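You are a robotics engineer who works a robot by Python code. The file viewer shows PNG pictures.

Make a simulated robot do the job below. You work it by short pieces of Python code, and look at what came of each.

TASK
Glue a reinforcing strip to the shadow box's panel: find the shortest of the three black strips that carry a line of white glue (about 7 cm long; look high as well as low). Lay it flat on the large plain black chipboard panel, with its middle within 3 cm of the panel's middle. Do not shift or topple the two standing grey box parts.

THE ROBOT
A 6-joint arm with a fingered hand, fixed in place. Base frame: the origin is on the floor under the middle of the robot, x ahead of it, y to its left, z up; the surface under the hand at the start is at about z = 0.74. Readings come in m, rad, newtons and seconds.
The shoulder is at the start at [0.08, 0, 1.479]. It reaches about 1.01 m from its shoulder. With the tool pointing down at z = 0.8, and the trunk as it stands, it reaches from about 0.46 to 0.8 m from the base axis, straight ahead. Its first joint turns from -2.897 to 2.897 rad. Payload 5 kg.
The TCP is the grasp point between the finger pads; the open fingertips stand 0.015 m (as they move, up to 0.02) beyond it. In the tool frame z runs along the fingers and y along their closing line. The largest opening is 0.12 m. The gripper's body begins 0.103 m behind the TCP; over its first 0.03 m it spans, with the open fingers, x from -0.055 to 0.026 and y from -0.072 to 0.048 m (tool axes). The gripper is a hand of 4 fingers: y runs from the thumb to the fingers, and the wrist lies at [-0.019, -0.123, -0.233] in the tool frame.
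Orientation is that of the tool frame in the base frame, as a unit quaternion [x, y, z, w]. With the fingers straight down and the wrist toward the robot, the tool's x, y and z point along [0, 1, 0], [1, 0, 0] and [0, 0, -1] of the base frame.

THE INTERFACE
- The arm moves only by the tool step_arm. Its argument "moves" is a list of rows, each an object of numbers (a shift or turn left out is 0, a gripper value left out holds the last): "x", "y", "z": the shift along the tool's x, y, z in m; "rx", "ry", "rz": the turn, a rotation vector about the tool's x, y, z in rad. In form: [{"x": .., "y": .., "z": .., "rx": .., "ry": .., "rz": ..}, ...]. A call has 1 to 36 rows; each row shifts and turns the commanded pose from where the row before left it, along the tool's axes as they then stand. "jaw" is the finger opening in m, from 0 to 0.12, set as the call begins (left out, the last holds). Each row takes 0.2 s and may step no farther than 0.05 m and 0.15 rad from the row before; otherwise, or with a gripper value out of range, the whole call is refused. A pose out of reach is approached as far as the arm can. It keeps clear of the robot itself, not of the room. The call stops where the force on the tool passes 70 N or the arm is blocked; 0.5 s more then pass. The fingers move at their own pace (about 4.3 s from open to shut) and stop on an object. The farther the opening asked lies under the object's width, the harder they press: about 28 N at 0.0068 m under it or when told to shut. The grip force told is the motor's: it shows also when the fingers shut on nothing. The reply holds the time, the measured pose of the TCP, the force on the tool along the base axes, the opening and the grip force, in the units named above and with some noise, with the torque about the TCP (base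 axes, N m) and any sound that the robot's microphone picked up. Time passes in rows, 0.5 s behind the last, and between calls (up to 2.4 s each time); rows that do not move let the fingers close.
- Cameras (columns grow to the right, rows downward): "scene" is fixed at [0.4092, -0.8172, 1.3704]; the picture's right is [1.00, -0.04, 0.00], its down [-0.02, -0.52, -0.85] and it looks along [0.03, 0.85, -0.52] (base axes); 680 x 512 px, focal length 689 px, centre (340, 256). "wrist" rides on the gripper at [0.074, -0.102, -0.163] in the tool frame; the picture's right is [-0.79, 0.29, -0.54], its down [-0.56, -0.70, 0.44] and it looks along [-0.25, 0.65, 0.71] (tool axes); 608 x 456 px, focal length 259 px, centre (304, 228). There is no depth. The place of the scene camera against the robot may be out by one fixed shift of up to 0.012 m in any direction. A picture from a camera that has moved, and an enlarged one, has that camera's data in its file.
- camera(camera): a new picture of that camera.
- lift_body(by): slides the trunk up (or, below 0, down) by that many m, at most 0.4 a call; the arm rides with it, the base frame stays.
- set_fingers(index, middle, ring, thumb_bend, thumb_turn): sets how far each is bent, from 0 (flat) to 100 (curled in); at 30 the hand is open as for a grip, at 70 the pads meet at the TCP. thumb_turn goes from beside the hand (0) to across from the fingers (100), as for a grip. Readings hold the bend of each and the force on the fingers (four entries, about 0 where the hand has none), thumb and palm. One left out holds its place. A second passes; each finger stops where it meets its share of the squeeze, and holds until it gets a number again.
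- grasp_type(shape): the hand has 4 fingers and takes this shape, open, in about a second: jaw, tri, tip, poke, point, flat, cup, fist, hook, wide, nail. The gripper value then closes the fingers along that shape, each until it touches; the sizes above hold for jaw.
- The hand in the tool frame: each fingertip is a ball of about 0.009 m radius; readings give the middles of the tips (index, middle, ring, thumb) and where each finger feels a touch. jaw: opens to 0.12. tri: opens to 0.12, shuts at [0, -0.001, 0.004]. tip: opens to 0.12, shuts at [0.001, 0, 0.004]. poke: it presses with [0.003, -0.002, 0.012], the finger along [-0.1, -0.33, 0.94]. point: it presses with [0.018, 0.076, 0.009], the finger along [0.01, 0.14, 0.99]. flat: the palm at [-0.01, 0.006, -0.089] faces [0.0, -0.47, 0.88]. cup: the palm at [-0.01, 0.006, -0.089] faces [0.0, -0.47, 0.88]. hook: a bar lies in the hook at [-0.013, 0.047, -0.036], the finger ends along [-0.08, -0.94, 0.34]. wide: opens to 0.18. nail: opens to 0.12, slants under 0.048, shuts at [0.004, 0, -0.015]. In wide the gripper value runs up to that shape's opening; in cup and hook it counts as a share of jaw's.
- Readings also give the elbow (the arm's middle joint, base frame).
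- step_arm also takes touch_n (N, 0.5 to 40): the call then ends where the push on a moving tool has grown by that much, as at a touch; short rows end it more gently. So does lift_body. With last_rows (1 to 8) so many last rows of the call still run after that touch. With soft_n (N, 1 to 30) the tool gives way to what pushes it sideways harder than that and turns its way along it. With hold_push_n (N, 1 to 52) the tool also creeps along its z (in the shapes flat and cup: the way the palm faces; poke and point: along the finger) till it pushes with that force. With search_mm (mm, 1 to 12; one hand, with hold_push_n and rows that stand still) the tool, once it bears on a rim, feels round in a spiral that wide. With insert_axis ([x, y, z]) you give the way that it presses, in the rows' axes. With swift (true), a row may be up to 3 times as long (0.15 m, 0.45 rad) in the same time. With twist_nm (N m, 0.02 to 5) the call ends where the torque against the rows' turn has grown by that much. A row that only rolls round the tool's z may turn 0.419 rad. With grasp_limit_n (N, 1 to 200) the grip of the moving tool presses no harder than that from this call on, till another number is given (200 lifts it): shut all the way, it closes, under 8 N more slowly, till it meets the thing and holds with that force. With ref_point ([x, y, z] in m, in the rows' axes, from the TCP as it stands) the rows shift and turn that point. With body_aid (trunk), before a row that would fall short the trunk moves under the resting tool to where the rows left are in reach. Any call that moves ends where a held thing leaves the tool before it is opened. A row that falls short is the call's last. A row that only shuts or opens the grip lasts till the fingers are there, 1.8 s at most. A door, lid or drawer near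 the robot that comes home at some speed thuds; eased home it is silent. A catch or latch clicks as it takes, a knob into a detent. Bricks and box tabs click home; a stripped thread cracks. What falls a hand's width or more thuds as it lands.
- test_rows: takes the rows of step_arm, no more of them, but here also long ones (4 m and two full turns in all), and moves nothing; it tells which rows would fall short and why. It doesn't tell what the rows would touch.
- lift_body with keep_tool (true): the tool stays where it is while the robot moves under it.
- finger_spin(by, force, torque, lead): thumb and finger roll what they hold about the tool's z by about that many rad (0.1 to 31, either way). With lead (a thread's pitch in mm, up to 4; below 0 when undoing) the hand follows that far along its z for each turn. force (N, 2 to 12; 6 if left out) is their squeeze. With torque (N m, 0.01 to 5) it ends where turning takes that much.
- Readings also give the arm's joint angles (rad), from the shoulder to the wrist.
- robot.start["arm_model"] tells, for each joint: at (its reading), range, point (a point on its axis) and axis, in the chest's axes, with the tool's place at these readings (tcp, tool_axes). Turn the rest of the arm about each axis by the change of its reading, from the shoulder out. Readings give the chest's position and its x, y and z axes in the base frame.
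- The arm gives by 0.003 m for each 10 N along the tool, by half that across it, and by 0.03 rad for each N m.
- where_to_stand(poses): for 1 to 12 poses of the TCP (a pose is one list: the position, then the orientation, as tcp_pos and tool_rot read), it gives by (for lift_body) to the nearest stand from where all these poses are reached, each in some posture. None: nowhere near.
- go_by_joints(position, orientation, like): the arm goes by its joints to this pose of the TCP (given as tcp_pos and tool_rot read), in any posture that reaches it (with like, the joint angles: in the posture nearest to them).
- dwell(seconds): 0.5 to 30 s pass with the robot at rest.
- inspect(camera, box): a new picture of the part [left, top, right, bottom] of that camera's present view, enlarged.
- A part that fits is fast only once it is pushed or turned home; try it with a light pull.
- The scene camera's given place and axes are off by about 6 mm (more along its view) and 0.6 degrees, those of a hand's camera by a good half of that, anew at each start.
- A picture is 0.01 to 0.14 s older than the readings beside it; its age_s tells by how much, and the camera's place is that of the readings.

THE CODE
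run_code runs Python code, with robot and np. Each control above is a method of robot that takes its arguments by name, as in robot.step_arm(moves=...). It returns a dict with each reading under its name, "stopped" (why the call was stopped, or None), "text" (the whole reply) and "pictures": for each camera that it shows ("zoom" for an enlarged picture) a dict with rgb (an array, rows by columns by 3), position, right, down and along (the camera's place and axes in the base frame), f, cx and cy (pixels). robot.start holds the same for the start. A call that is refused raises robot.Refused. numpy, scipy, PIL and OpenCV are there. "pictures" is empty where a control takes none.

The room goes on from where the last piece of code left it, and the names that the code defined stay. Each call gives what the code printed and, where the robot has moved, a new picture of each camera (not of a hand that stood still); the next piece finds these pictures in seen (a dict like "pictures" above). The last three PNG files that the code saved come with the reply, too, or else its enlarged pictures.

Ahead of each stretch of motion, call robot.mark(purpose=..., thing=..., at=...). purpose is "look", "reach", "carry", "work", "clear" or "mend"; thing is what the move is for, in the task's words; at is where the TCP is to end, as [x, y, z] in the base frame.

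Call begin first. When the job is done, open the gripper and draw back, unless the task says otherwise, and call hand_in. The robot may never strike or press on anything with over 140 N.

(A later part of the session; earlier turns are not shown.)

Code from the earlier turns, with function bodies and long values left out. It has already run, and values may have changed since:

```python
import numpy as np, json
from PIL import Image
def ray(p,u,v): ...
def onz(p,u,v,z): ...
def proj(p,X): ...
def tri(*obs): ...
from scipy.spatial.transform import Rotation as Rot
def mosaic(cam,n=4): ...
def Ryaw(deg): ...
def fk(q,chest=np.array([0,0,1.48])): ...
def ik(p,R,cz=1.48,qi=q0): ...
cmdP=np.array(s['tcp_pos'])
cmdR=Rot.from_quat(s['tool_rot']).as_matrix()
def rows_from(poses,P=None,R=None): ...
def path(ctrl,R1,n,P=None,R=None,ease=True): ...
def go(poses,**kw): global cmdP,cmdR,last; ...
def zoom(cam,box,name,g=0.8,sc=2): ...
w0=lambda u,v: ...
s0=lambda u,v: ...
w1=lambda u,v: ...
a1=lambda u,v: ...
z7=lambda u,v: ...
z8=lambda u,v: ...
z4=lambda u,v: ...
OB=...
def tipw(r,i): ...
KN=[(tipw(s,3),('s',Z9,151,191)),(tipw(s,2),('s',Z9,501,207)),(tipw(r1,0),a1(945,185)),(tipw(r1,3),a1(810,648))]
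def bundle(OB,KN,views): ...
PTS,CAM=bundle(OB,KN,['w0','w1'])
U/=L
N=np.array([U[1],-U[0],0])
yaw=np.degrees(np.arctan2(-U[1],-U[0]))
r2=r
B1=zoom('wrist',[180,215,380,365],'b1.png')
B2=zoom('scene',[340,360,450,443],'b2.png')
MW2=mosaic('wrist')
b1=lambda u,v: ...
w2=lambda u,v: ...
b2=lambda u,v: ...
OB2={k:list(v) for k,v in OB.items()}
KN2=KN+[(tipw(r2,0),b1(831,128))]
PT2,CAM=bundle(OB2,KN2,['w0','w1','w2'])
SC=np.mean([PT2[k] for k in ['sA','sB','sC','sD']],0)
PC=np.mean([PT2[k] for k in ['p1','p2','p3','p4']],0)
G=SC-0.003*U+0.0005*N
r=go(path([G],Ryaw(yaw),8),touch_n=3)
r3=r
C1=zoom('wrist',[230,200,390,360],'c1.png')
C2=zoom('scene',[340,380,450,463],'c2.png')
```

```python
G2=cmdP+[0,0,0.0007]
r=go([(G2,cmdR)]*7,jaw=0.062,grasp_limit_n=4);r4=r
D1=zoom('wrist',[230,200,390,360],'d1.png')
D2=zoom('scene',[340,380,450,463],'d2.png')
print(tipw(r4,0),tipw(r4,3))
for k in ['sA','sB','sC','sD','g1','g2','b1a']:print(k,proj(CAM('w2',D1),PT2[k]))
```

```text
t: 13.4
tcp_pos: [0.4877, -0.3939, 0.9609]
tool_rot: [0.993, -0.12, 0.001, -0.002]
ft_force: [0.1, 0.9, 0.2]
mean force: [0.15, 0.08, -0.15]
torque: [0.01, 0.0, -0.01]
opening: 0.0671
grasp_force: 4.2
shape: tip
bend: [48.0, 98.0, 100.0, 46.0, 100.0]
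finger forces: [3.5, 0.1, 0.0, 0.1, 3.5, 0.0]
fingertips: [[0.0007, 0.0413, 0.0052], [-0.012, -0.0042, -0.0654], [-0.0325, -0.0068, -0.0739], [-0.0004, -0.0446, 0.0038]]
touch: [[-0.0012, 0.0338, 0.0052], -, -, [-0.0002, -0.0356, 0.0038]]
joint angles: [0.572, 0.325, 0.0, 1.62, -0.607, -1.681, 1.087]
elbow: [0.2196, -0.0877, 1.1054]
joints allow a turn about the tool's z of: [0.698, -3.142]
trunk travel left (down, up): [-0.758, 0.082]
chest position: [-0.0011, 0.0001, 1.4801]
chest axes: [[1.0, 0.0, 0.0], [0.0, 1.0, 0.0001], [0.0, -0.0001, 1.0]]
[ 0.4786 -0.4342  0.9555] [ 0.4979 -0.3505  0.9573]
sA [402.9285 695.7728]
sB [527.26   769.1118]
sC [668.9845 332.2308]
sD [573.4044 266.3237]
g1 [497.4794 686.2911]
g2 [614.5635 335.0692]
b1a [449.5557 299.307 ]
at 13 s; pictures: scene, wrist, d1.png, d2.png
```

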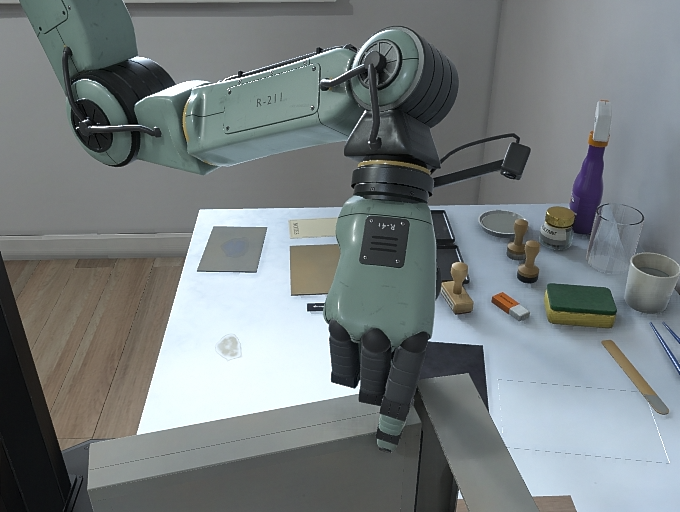

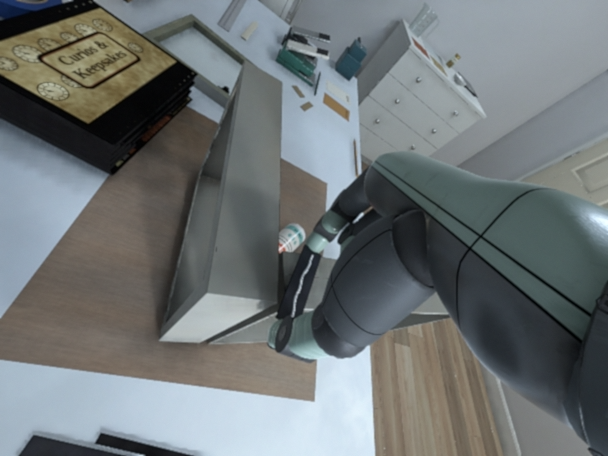

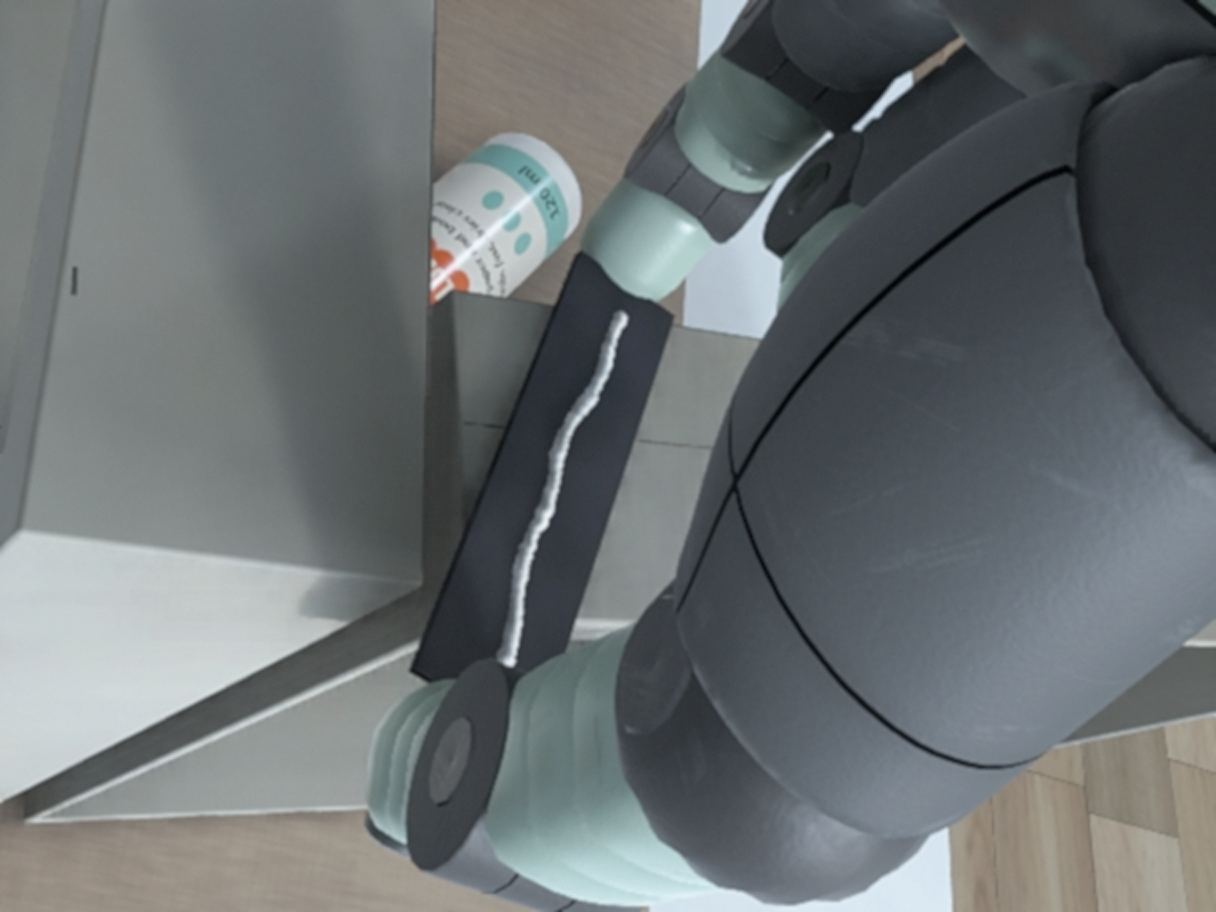

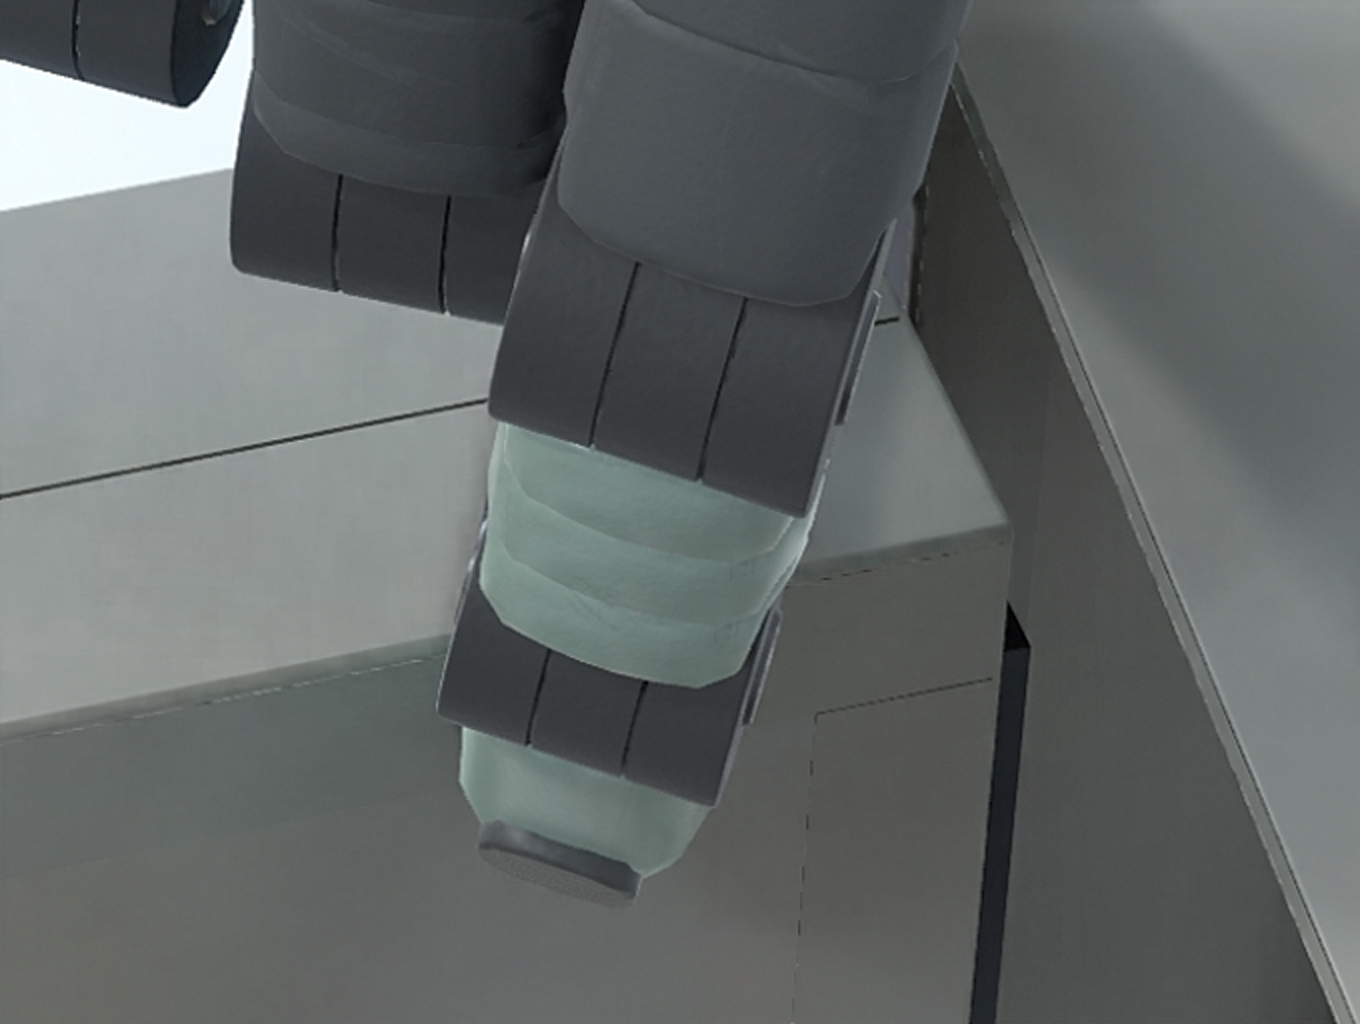

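```python
Rp=Ryaw(-99);T=PC-Rp@np.array([0,-0.001,0]);T[2]=0.772
robot.mark(purpose='carry',thing='shortest black strip with glue',at=[float(T[0]),float(T[1]),0.756])
up=[(cmdP+[0,0,d],cmdR) for d in (0.003,0.009,0.018)]
P1=up[-1][0]
pp=up+path([[P1[0],P1[1],1.06],[T[0],T[1],1.05],T],Rp,22,P=P1,R=cmdR)
print(np.array([p for p,_ in pp])[::2])
r=go(pp);r5=r
E1=zoom('wrist',[230,200,390,360],'e1.png',g=0.6)
E2=zoom('scene',[350,300,510,420],'e2.png',g=0.6)
```

```text
[[ 0.4878 -0.3934  0.9635]
 [ 0.4878 -0.3934  0.9785]
 [ 0.4883 -0.3917  0.9901]
 [ 0.4911 -0.3831  1.0044]
 [ 0.4971 -0.364   1.017 ]
 [ 0.5068 -0.3336  1.0229]
 [ 0.5192 -0.2945  1.0178]
 [ 0.5326 -0.2522  0.9986]
 [ 0.545  -0.2131  0.9645]
 [ 0.5547 -0.1827  0.9178]
 [ 0.5608 -0.1636  0.864 ]
 [ 0.5635 -0.155   0.812 ]
 [ 0.564  -0.1532  0.772 ]]
t: 17.3
tcp_pos: [0.5494, -0.1993, 0.9484]
tool_rot: [0.996, -0.091, 0.0, 0.003]
ft_force: [0.7, 0.2, 0.9]
torque: [-0.01, 0.0, -0.04]
opening: 0.0619
grasp_force: 0.0
shape: tip
bend: [48.0, 93.0, 95.0, 49.0, 100.0]
finger forces: [0.0, 0.1, 0.1, 0.0, 0.1, 0.0]
fingertips: [[0.0001, 0.0396, 0.0057], [-0.012, -0.0034, -0.0561], [-0.0334, -0.0077, -0.065], [0.0004, -0.0411, 0.0037]]
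joint angles: [0.155, 0.272, 0.0, 1.658, -0.686, -1.869, 1.368]
elbow: [0.2269, -0.0224, 1.0976]
joints allow a turn about the tool's z of: [0.175, -3.142]
trunk travel left (down, up): [-0.758, 0.082]
chest position: [-0.001, 0.0006, 1.4801]
chest axes: [[1.0, 0.0, -0.0001], [0.0, 1.0, -0.0003], [0.0001, 0.0003, 1.0]]
heard: thud
stopped in row 18: the held thing left the tool; the commanded pose is now the measured one
at 17 s; pictures: scene, wrist, e1.png, e2.png
```

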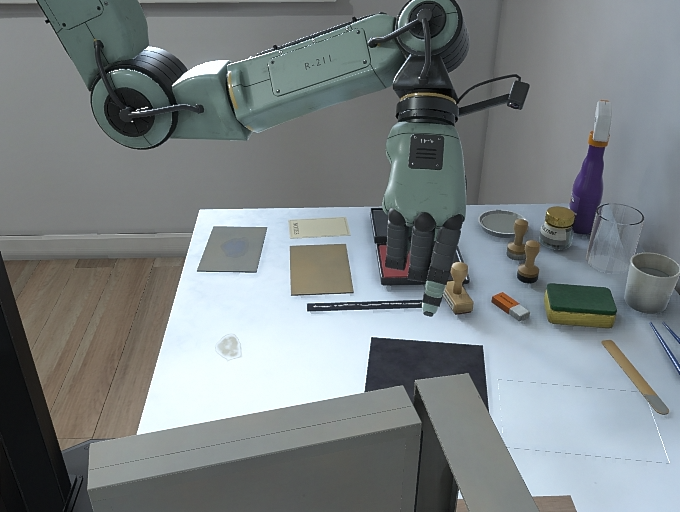

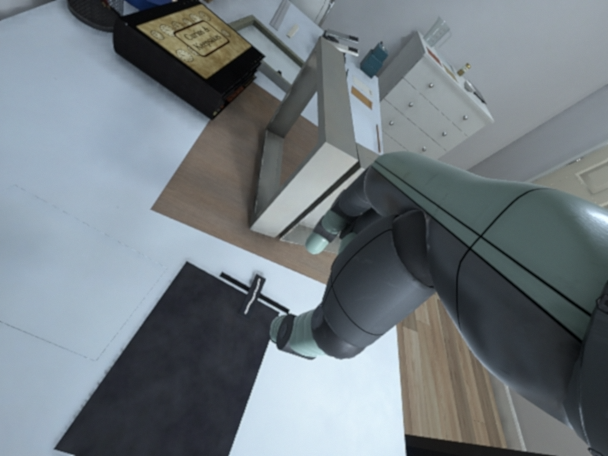

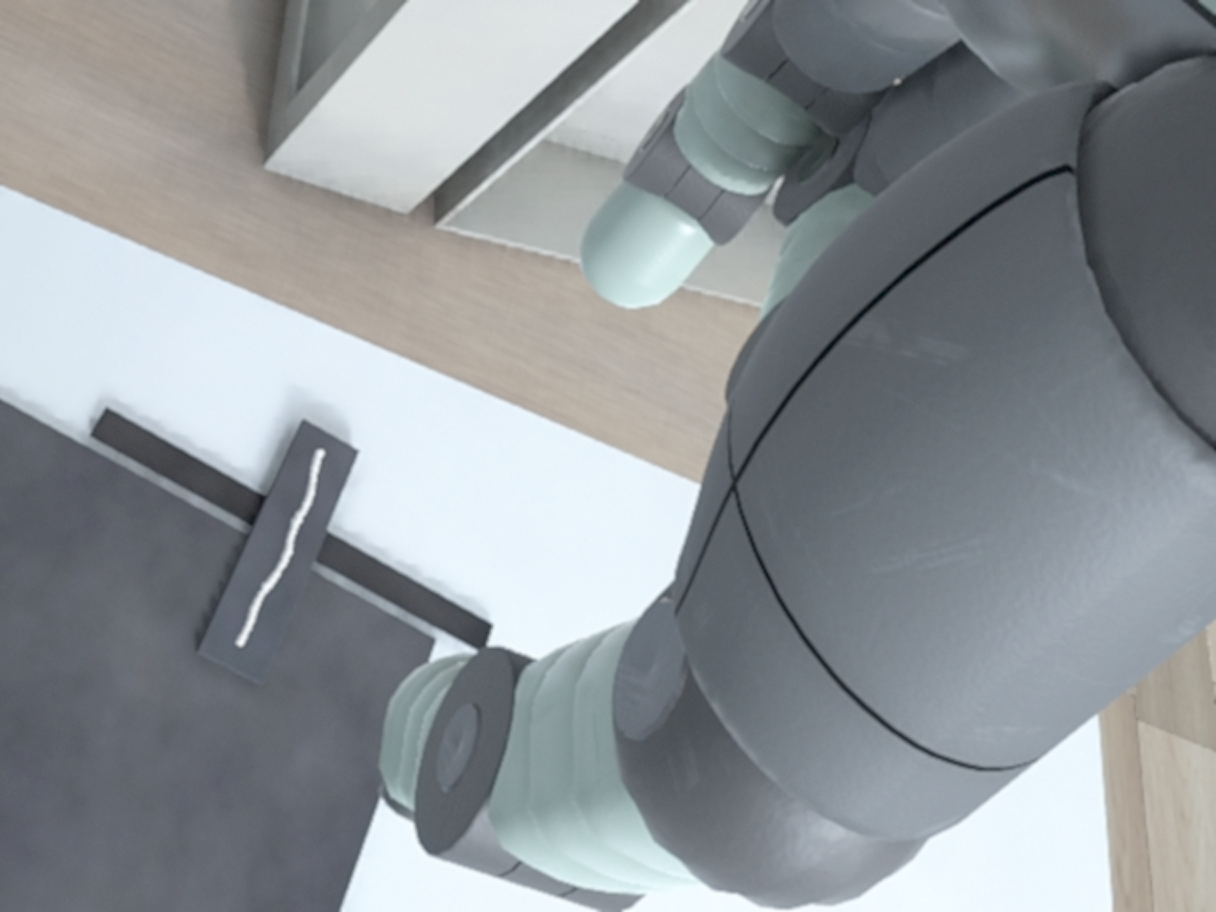

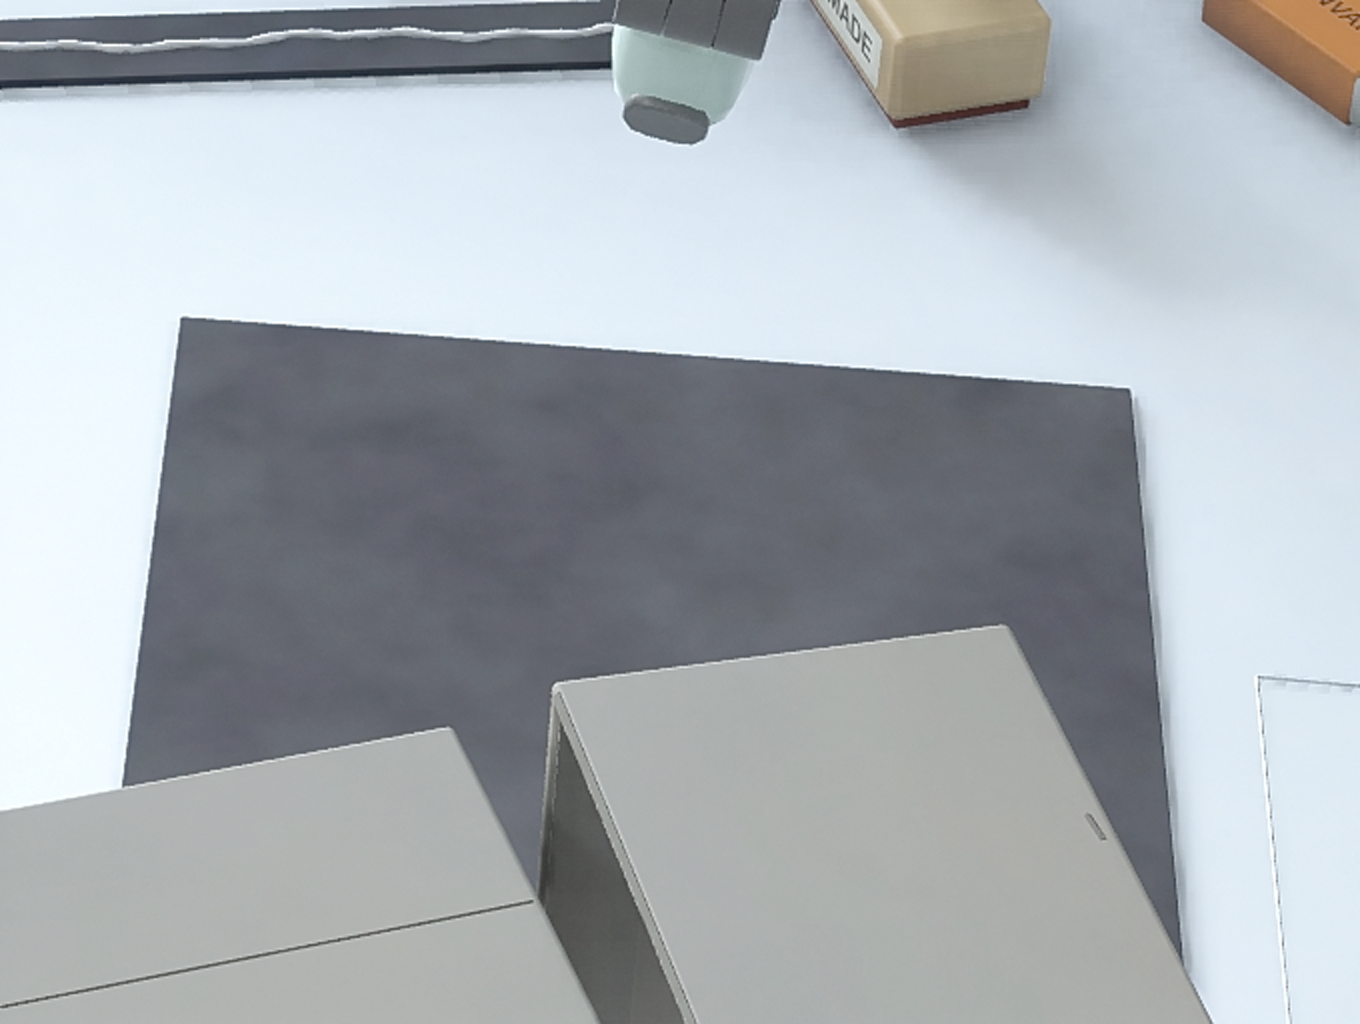

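```python
cmdP=np.array(r5['tcp_pos']);cmdR=Rot.from_quat(r5['tool_rot']).as_matrix()
F1=zoom('wrist',[205,255,305,330],'f1.png',g=0.6)
F2=zoom('wrist',[40,216,360,456],'f2.png',g=0.7)
Q=CAM('w5',F2)
for k in ['p1','p2','p3','p4','n1','n2','n3','n4','b2c','b2d','b1bot']:print(k,proj(Q,PT2[k]),proj(CAM('w5',F1),PT2[k]))
print(F1['position'],F1['along'])
```

```text
p1 [ 658.5742 1070.2501] [ 100.9836 2950.5221]
p2 [ 48.4875 884.6006] [-1851.3189  2356.4361]
p3 [554.8562 169.9081] [-230.9185   69.3911]
p4 [908.8269 364.9556] [901.8021 693.551 ]
n1 [940.927  375.0165] [1004.5239  725.7461]
n2 [947.3598 356.629 ] [1025.1091  666.9053]
n3 [690.443  210.3537] [202.9649 198.8186]
n4 [679.9767 227.8136] [169.4722 254.6908]
b2c [795.5174  50.8265] [ 539.2072 -311.675 ]
b2d [891.8795  80.5152] [ 847.5698 -216.6699]
b1bot [909.9556  90.6951] [ 905.414  -184.0937]
[ 0.6395 -0.1101  1.1116] [-0.3669 -0.6    -0.7109]
at 17 s; pictures: f1.png, f2.png
```

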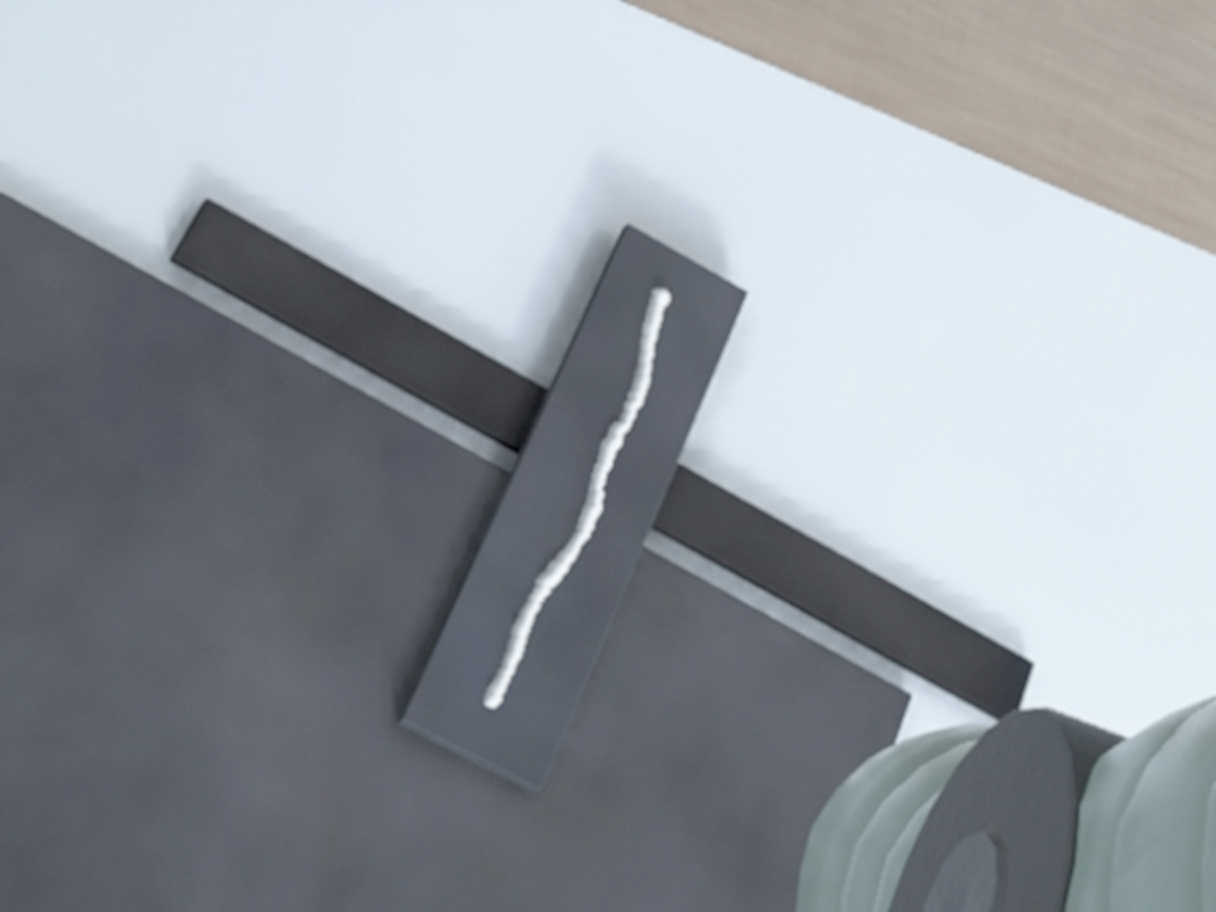

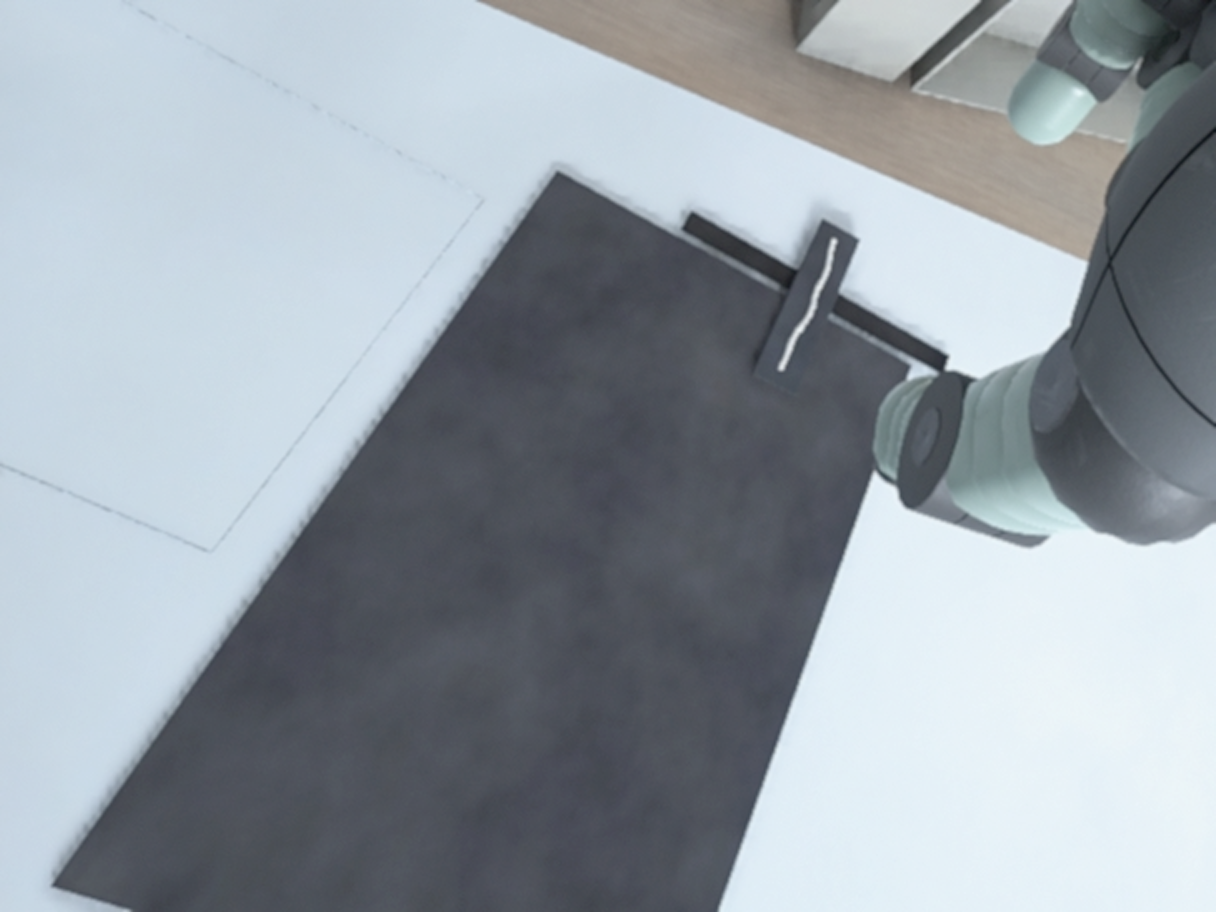

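```python
Q=CAM('w5',F1)
off=np.mean([PT2['n3']-onz(Q,207,199,PT2['n3'][2]),PT2['p4']-onz(Q,911,695,PT2['p4'][2]),PT2['n2']-onz(Q,1033,663,PT2['n2'][2])],0)
cs=np.array([onz(Q,*uv,0.743)+off for uv in [(628,224),(747,292),(541,786),(401,716)]])
S2=cs.mean(0);U2=cs[2]+cs[3]-cs[0]-cs[1];print(off,cs,np.linalg.norm(U2)/2,np.linalg.norm(cs[0]-cs[1]));U2/=np.linalg.norm(U2)
yaw2=np.degrees(np.arctan2(U2[1],U2[0]))-90
e=PT2['p1']-PT2['p4'];e[2]=0;e/=np.linalg.norm(e);din=(S2-PT2['p4'])@e
print(S2,yaw2,'centre inside the panel edge by',din)
GP=S2+U2*(0.009-din);R2=Ryaw(yaw2)
H3=GP-R2@np.array([0.0037,-0.0005,0]);H3[2]=0.765
pp=path([[0.54,-0.21,0.87],[H3[0],H3[1],0.83],H3],R2,18)
t=robot.test_rows(moves=rows_from(pp+[([H3[0],H3[1],0.733],R2)]))['text'];print(t,H3)
if t.startswith('every row'):
    robot.mark(purpose='mend',thing='shortest black strip with glue',at=[float(H3[0]),float(H3[1]),0.737])
    r=robot.grasp_type(shape='nail')
    r=go(pp,jaw=0.03);r6=r
    G1=zoom('wrist',[230,210,370,315],'g1.png',g=0.6)
    Q=CAM('w6',G1);print([proj(Q,c) for c in cs],proj(Q,GP))
```

```text
[0.0009 0.0004 0.    ] [[ 0.5234 -0.2888  0.743 ]
 [ 0.5049 -0.286   0.743 ]
 [ 0.5151 -0.2173  0.743 ]
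 [ 0.534  -0.22    0.743 ]] 0.06949592311322439 0.018609657252689888
[ 0.5193 -0.253   0.743 ] -8.594508865932312 centre inside the panel edge by -0.0016000338546064258
every row is in reach
fingertips at the last pose, as now bent (base frame): [[0.561, -0.252, 0.728], [0.515, -0.257, 0.79], [0.508, -0.278, 0.799], [0.48, -0.24, 0.73]] [ 0.5209 -0.2463  0.765 ]
t: 22.6
tcp_pos: [0.5208, -0.2469, 0.7651]
tool_rot: [0.759, 0.651, 0.001, 0.0]
ft_force: [-0.1, -0.1, 0.7]
torque: [0.01, -0.01, 0.01]
opening: 0.0301
grasp_force: 0.1
shape: nail
bend: [71.0, 93.0, 95.0, 48.0, 100.0]
finger forces: [0.0, 0.0, 0.0, 0.1, 0.1, 0.0]
fingertips: [[0.0041, 0.0233, -0.0158], [-0.0117, -0.0047, -0.0559], [-0.033, -0.0073, -0.0647], [0.0032, -0.0249, -0.0162]]
joint angles: [0.661, 0.072, 0.0, 1.382, 0.38, -0.908, -0.66]
elbow: [0.133, -0.0436, 1.0752]
joints allow a turn about the tool's z of: [2.618, -1.571]
trunk travel left (down, up): [-0.758, 0.082]
chest position: [-0.0012, 0.0, 1.4801]
chest axes: [[1.0, 0.0, 0.0], [0.0, 1.0, 0.0001], [0.0, -0.0001, 1.0]]
[array([894.5305, 813.5555]), array([854.891 , 981.1102]), array([270.883 , 632.2229]), array([346.5501, 466.2499])] [516.5329 674.1592]
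at 23 s; pictures: scene, wrist, g1.png
```

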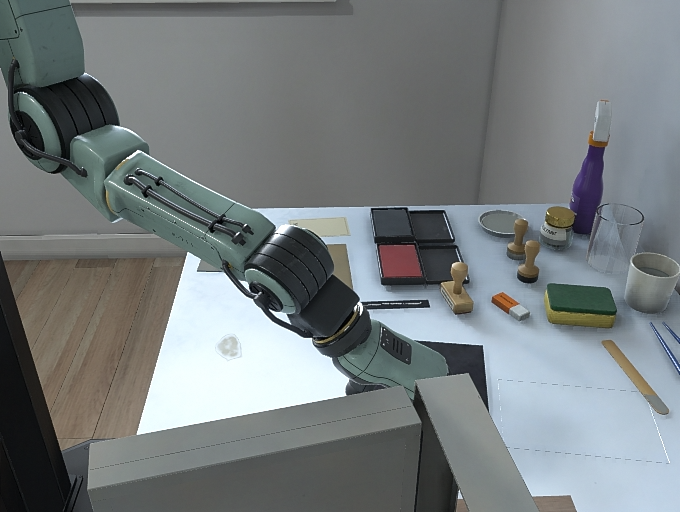

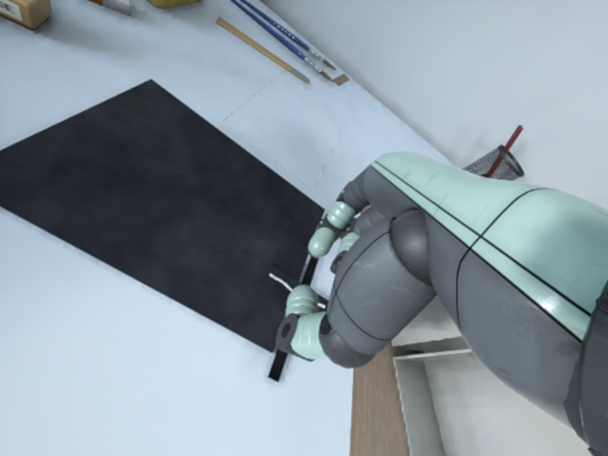

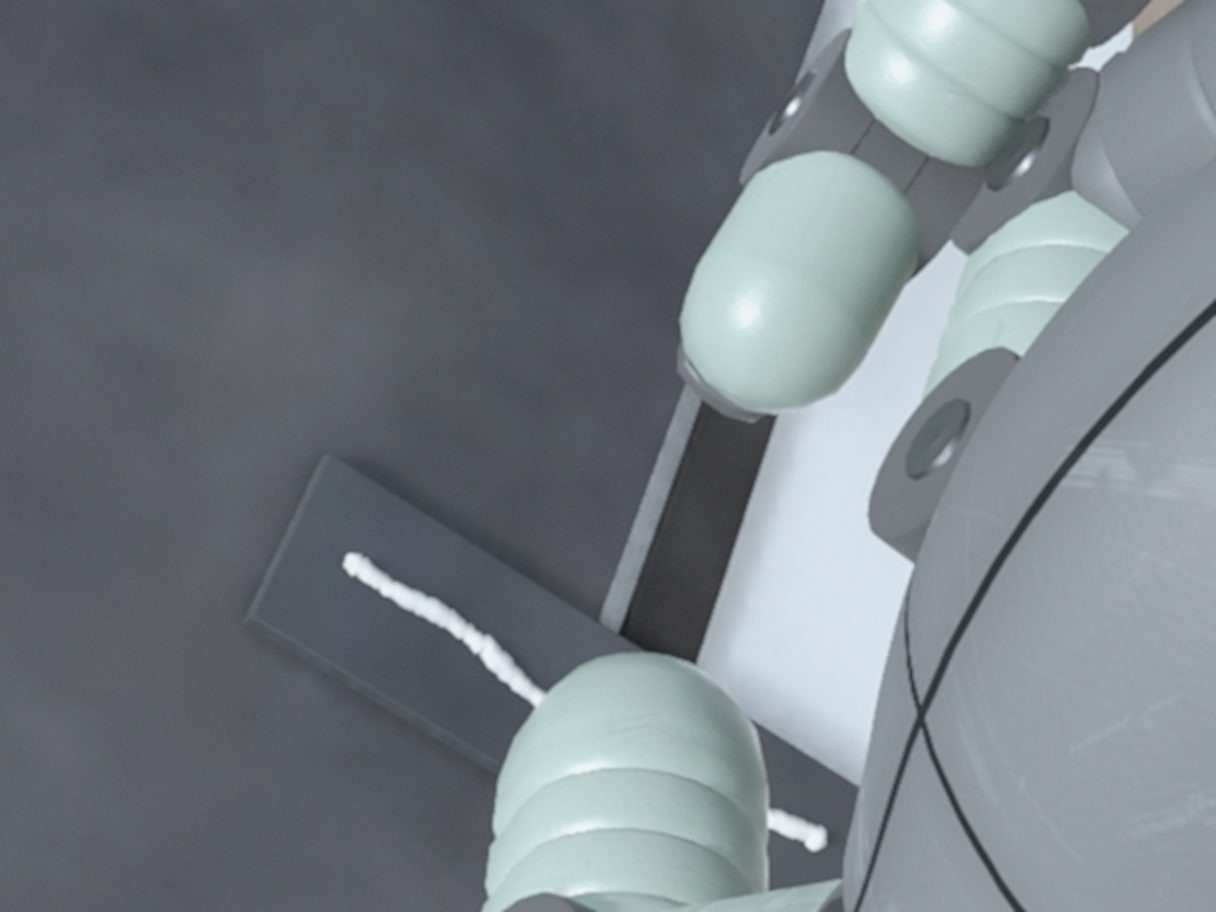

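```python
Q=CAM('w6',G1);Q5=CAM('w5',F1)
print(tri((Q,327,454),(Q5,401,716)),tri((Q,251,615),(Q5,541,786)),tri((Q,353,564),(Q5,492,700)),tri((Q,816,838),(Q5,661,297)))
R6=Rot.from_quat(r6['tool_rot']).as_matrix();P6=np.array(r6['tcp_pos'])
for z in (0.742,0.743,0.744):
    print(z,[R6.T@(onz(Q,*uv,z)-P6) for uv in [(327,454),(251,615),(856,785)]],'edge',R6.T@(onz(Q,600,619,z-0.002)-P6),R6.T@(onz(Q,622,630,z-0.002)-P6))
print(R6.T@(G1['position']-P6),Rot.from_quat(r2['tool_rot']).as_matrix().T@(B1['position']-r2['tcp_pos']),Rot.from_quat(r3['tool_rot']).as_matrix().T@(C1['position']-r3['tcp_pos']))
G0=zoom('wrist',[0,60,420,400],'g0.png',g=0.6)
Q=CAM('w6',G0)
for k in ['p2','n1','n2','b1bot']:print(k,proj(Q,PT2[k]))
```

```text
(array([ 0.5336, -0.2186,  0.7445]), [0.0013122479291883583, 0.0013122479291883366]) (array([ 0.5151, -0.2158,  0.7451]), [0.0013339359016140474, 0.0013339359016141276]) (array([ 0.5237, -0.2237,  0.7452]), [0.0010863848718458832, 0.0010863848718458905]) (array([ 0.5165, -0.2793,  0.745 ]), [0.0010520303953169931, 0.0010520303953170836])
0.742 [array([0.0306, 0.0095, 0.0232]), array([ 0.0305, -0.0092,  0.0231]), array([-0.0362,  0.0099,  0.0231])] edge [-0.0033  0.0115  0.0251] [-0.006   0.0118  0.0251]
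0.743 [array([0.0308, 0.0089, 0.0222]), array([ 0.0307, -0.0097,  0.0221]), array([-0.0356,  0.0093,  0.0221])] edge [-0.0029  0.0109  0.0241] [-0.0056  0.0112  0.0241]
0.744 [array([0.0311, 0.0083, 0.0212]), array([ 0.031 , -0.0102,  0.0211]), array([-0.035 ,  0.0087,  0.0211])] edge [-0.0024  0.0103  0.0231] [-0.0051  0.0106  0.0231]
[ 0.0765 -0.1022 -0.1632] [ 0.0718 -0.103  -0.1639] [ 0.0715 -0.1027 -0.1641]
p2 [411.1651  54.2872]
n1 [723.6793 856.1281]
n2 [750.8517 868.5278]
b1bot [1057.7667  802.5773]
at 23 s; pictures: g0.png
```

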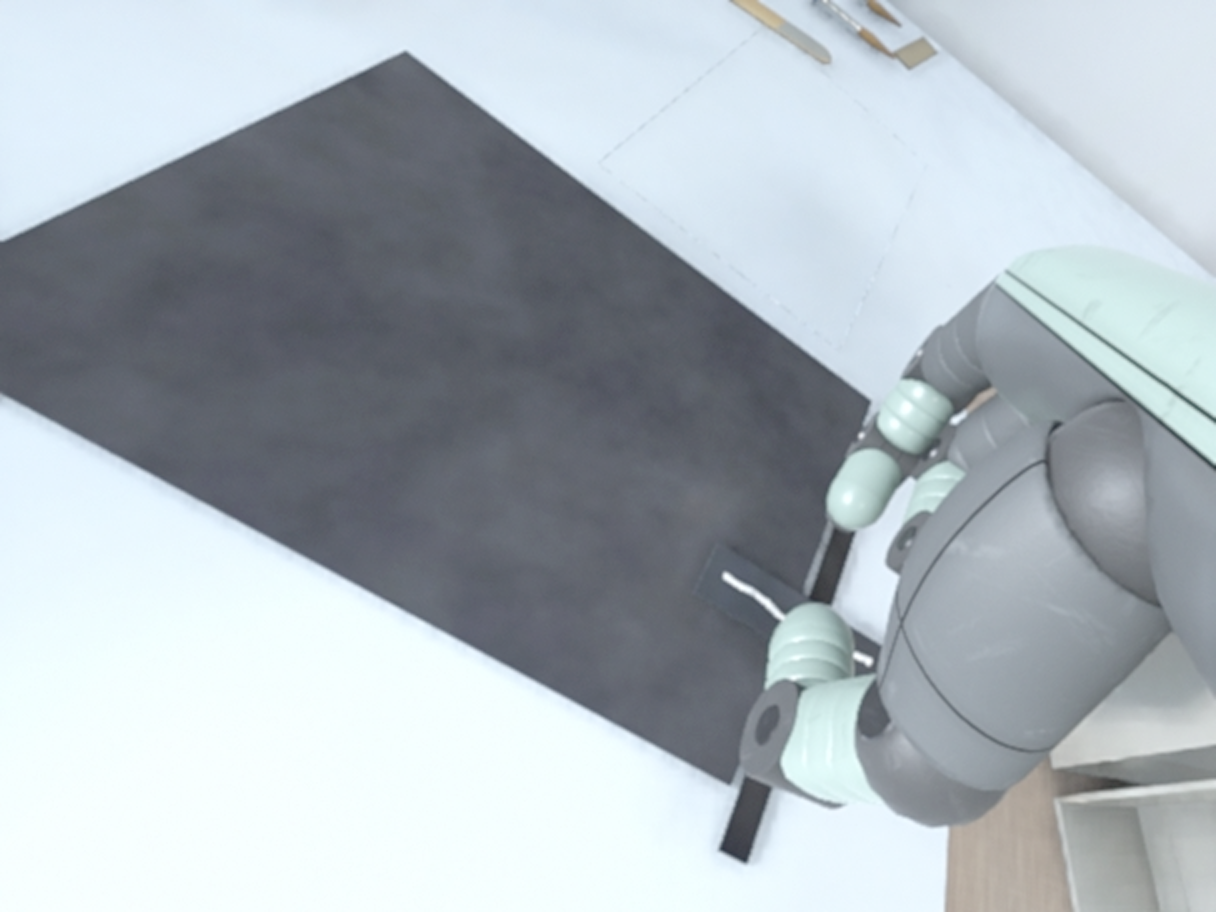

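```python
Tn=cmdP+R2@np.array([0.0015,0.0003,0])
zs=[0.760,0.755,0.750,0.746,0.743,0.741,0.739,0.7375,0.736,0.735,0.734,0.733,0.732,0.731,0.730]
pp=[(np.r_[(cmdP+(Tn-cmdP)*min(1,(i+1)/3))[:2],z],R2) for i,z in enumerate(zs)]
r=go(pp,touch_n=2.5);r7=r
H1=zoom('wrist',[230,210,370,315],'h1.png',g=0.6)
```

```text
t: 25.6
tcp_pos: [0.5214, -0.2452, 0.737]
tool_rot: [0.759, 0.651, 0.001, 0.001]
ft_force: [-1.0, 0.3, 3.0]
torque: [0.02, -0.08, -0.01]
opening: 0.0299
grasp_force: 0.0
shape: nail
bend: [71.0, 93.0, 95.0, 48.0, 100.0]
finger forces: [2.1, 0.0, 0.1, 0.0, 0.0, 0.0]
fingertips: [[0.0029, 0.0243, -0.0147], [-0.0117, -0.0047, -0.0559], [-0.033, -0.0073, -0.0647], [0.0032, -0.0249, -0.0162]]
touch: [[0.0085, 0.0191, -0.0066], -, -, -]
joint angles: [0.658, 0.093, 0.0, 1.269, 0.41, -0.82, -0.702]
elbow: [0.1403, -0.0465, 1.077]
joints allow a turn about the tool's z of: [2.269, -1.222]
trunk travel left (down, up): [-0.758, 0.082]
chest position: [-0.0015, 0.0003, 1.4801]
chest axes: [[1.0, 0.0, 0.0002], [0.0, 1.0, -0.0001], [-0.0002, 0.0001, 1.0]]
stopped in row 12: the force on the tool changed by as much as was asked; the commanded pose now lies on the row's line, as far along as the tool got
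at 26 s; pictures: scene, wrist, h1.png
```

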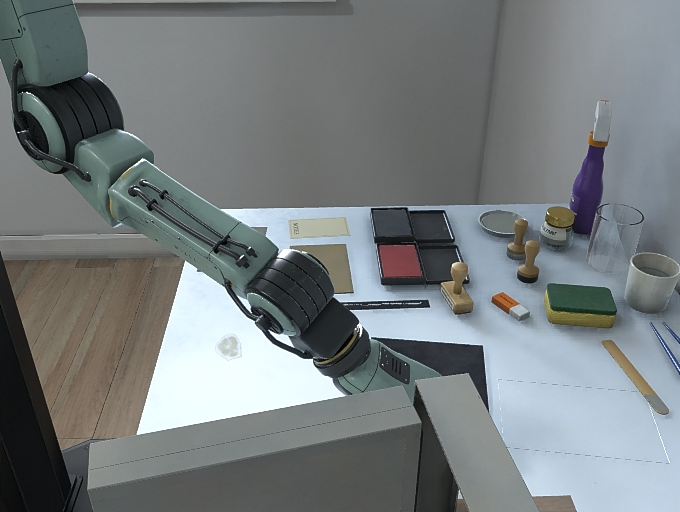

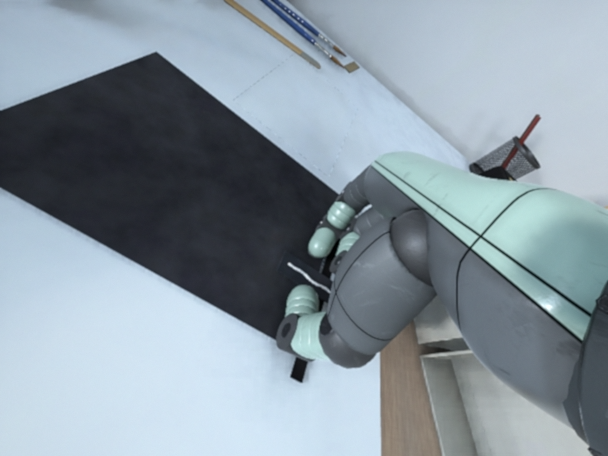

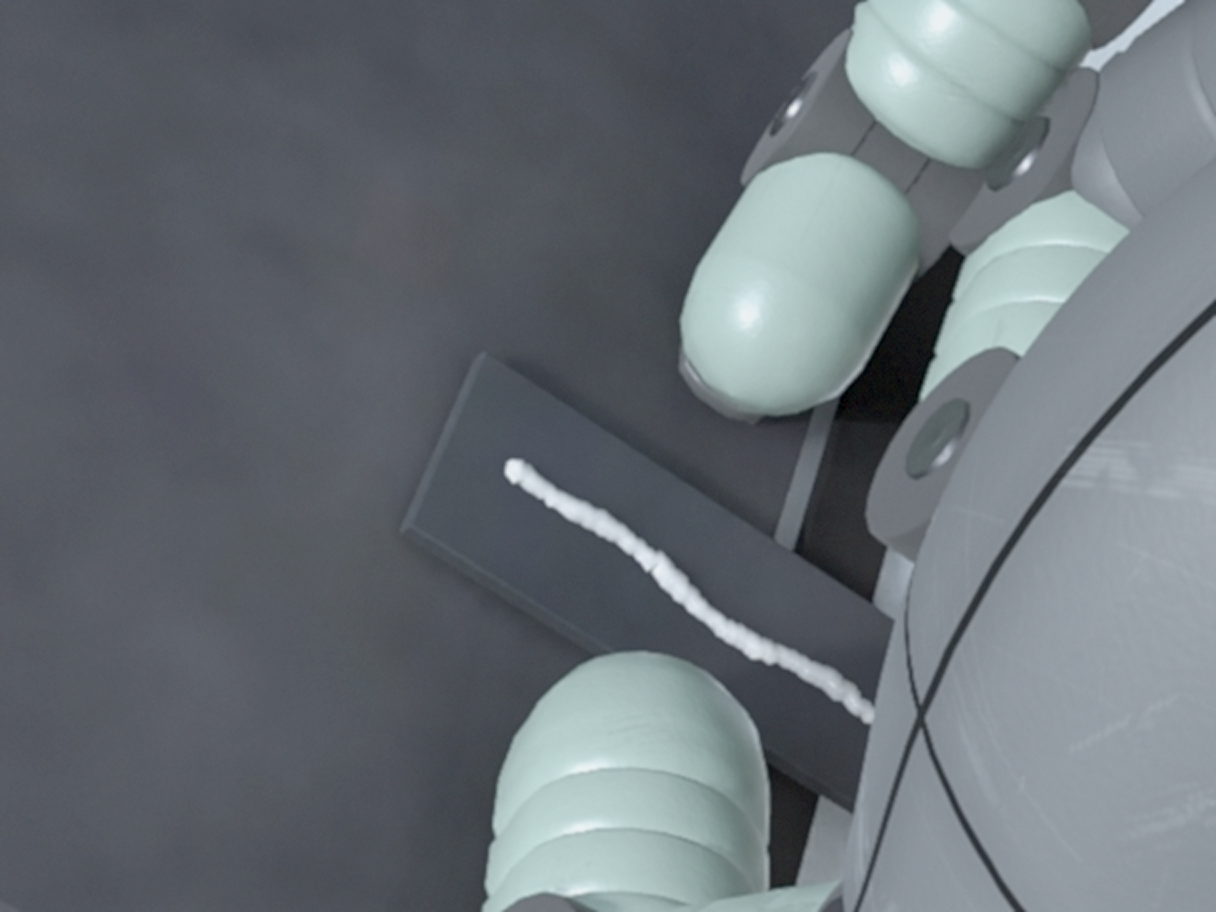

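```python
r=go([(cmdP,cmdR)]*9,jaw=0.0,grasp_limit_n=5,hold_push_n=3);r8=r
I1=zoom('wrist',[230,210,370,315],'i1.png',g=0.6)
```

```text
t: 28.9
tcp_pos: [0.5213, -0.2449, 0.7354]
tool_rot: [0.76, 0.65, 0.001, 0.001]
ft_force: [0.3, 0.1, 2.9]
mean force: [-0.14, 0.3, 2.85]
torque: [0.05, -0.04, 0.01]
opening: 0.0126
grasp_force: 4.8
shape: nail
bend: [74.0, 99.0, 100.0, 48.0, 100.0]
finger forces: [7.2, 0.1, 0.1, 0.1, 4.5, 0.1]
fingertips: [[0.0051, 0.0137, -0.0155], [-0.0105, -0.0041, -0.0673], [-0.0325, -0.0058, -0.0754], [0.0027, -0.0191, -0.0162]]
touch: [[0.0028, 0.0064, -0.007], -, -, [-0.0023, -0.0118, -0.0067]]
joint angles: [0.66, 0.093, 0.0, 1.269, 0.41, -0.82, -0.703]
elbow: [0.1403, -0.0465, 1.077]
joints allow a turn about the tool's z of: [2.269, -1.222]
trunk travel left (down, up): [-0.758, 0.082]
chest position: [-0.0015, 0.0003, 1.4801]
chest axes: [[1.0, 0.0, 0.0002], [0.0, 1.0, 0.0], [-0.0002, 0.0, 1.0]]
at 29 s; pictures: scene, wrist, i1.png
```

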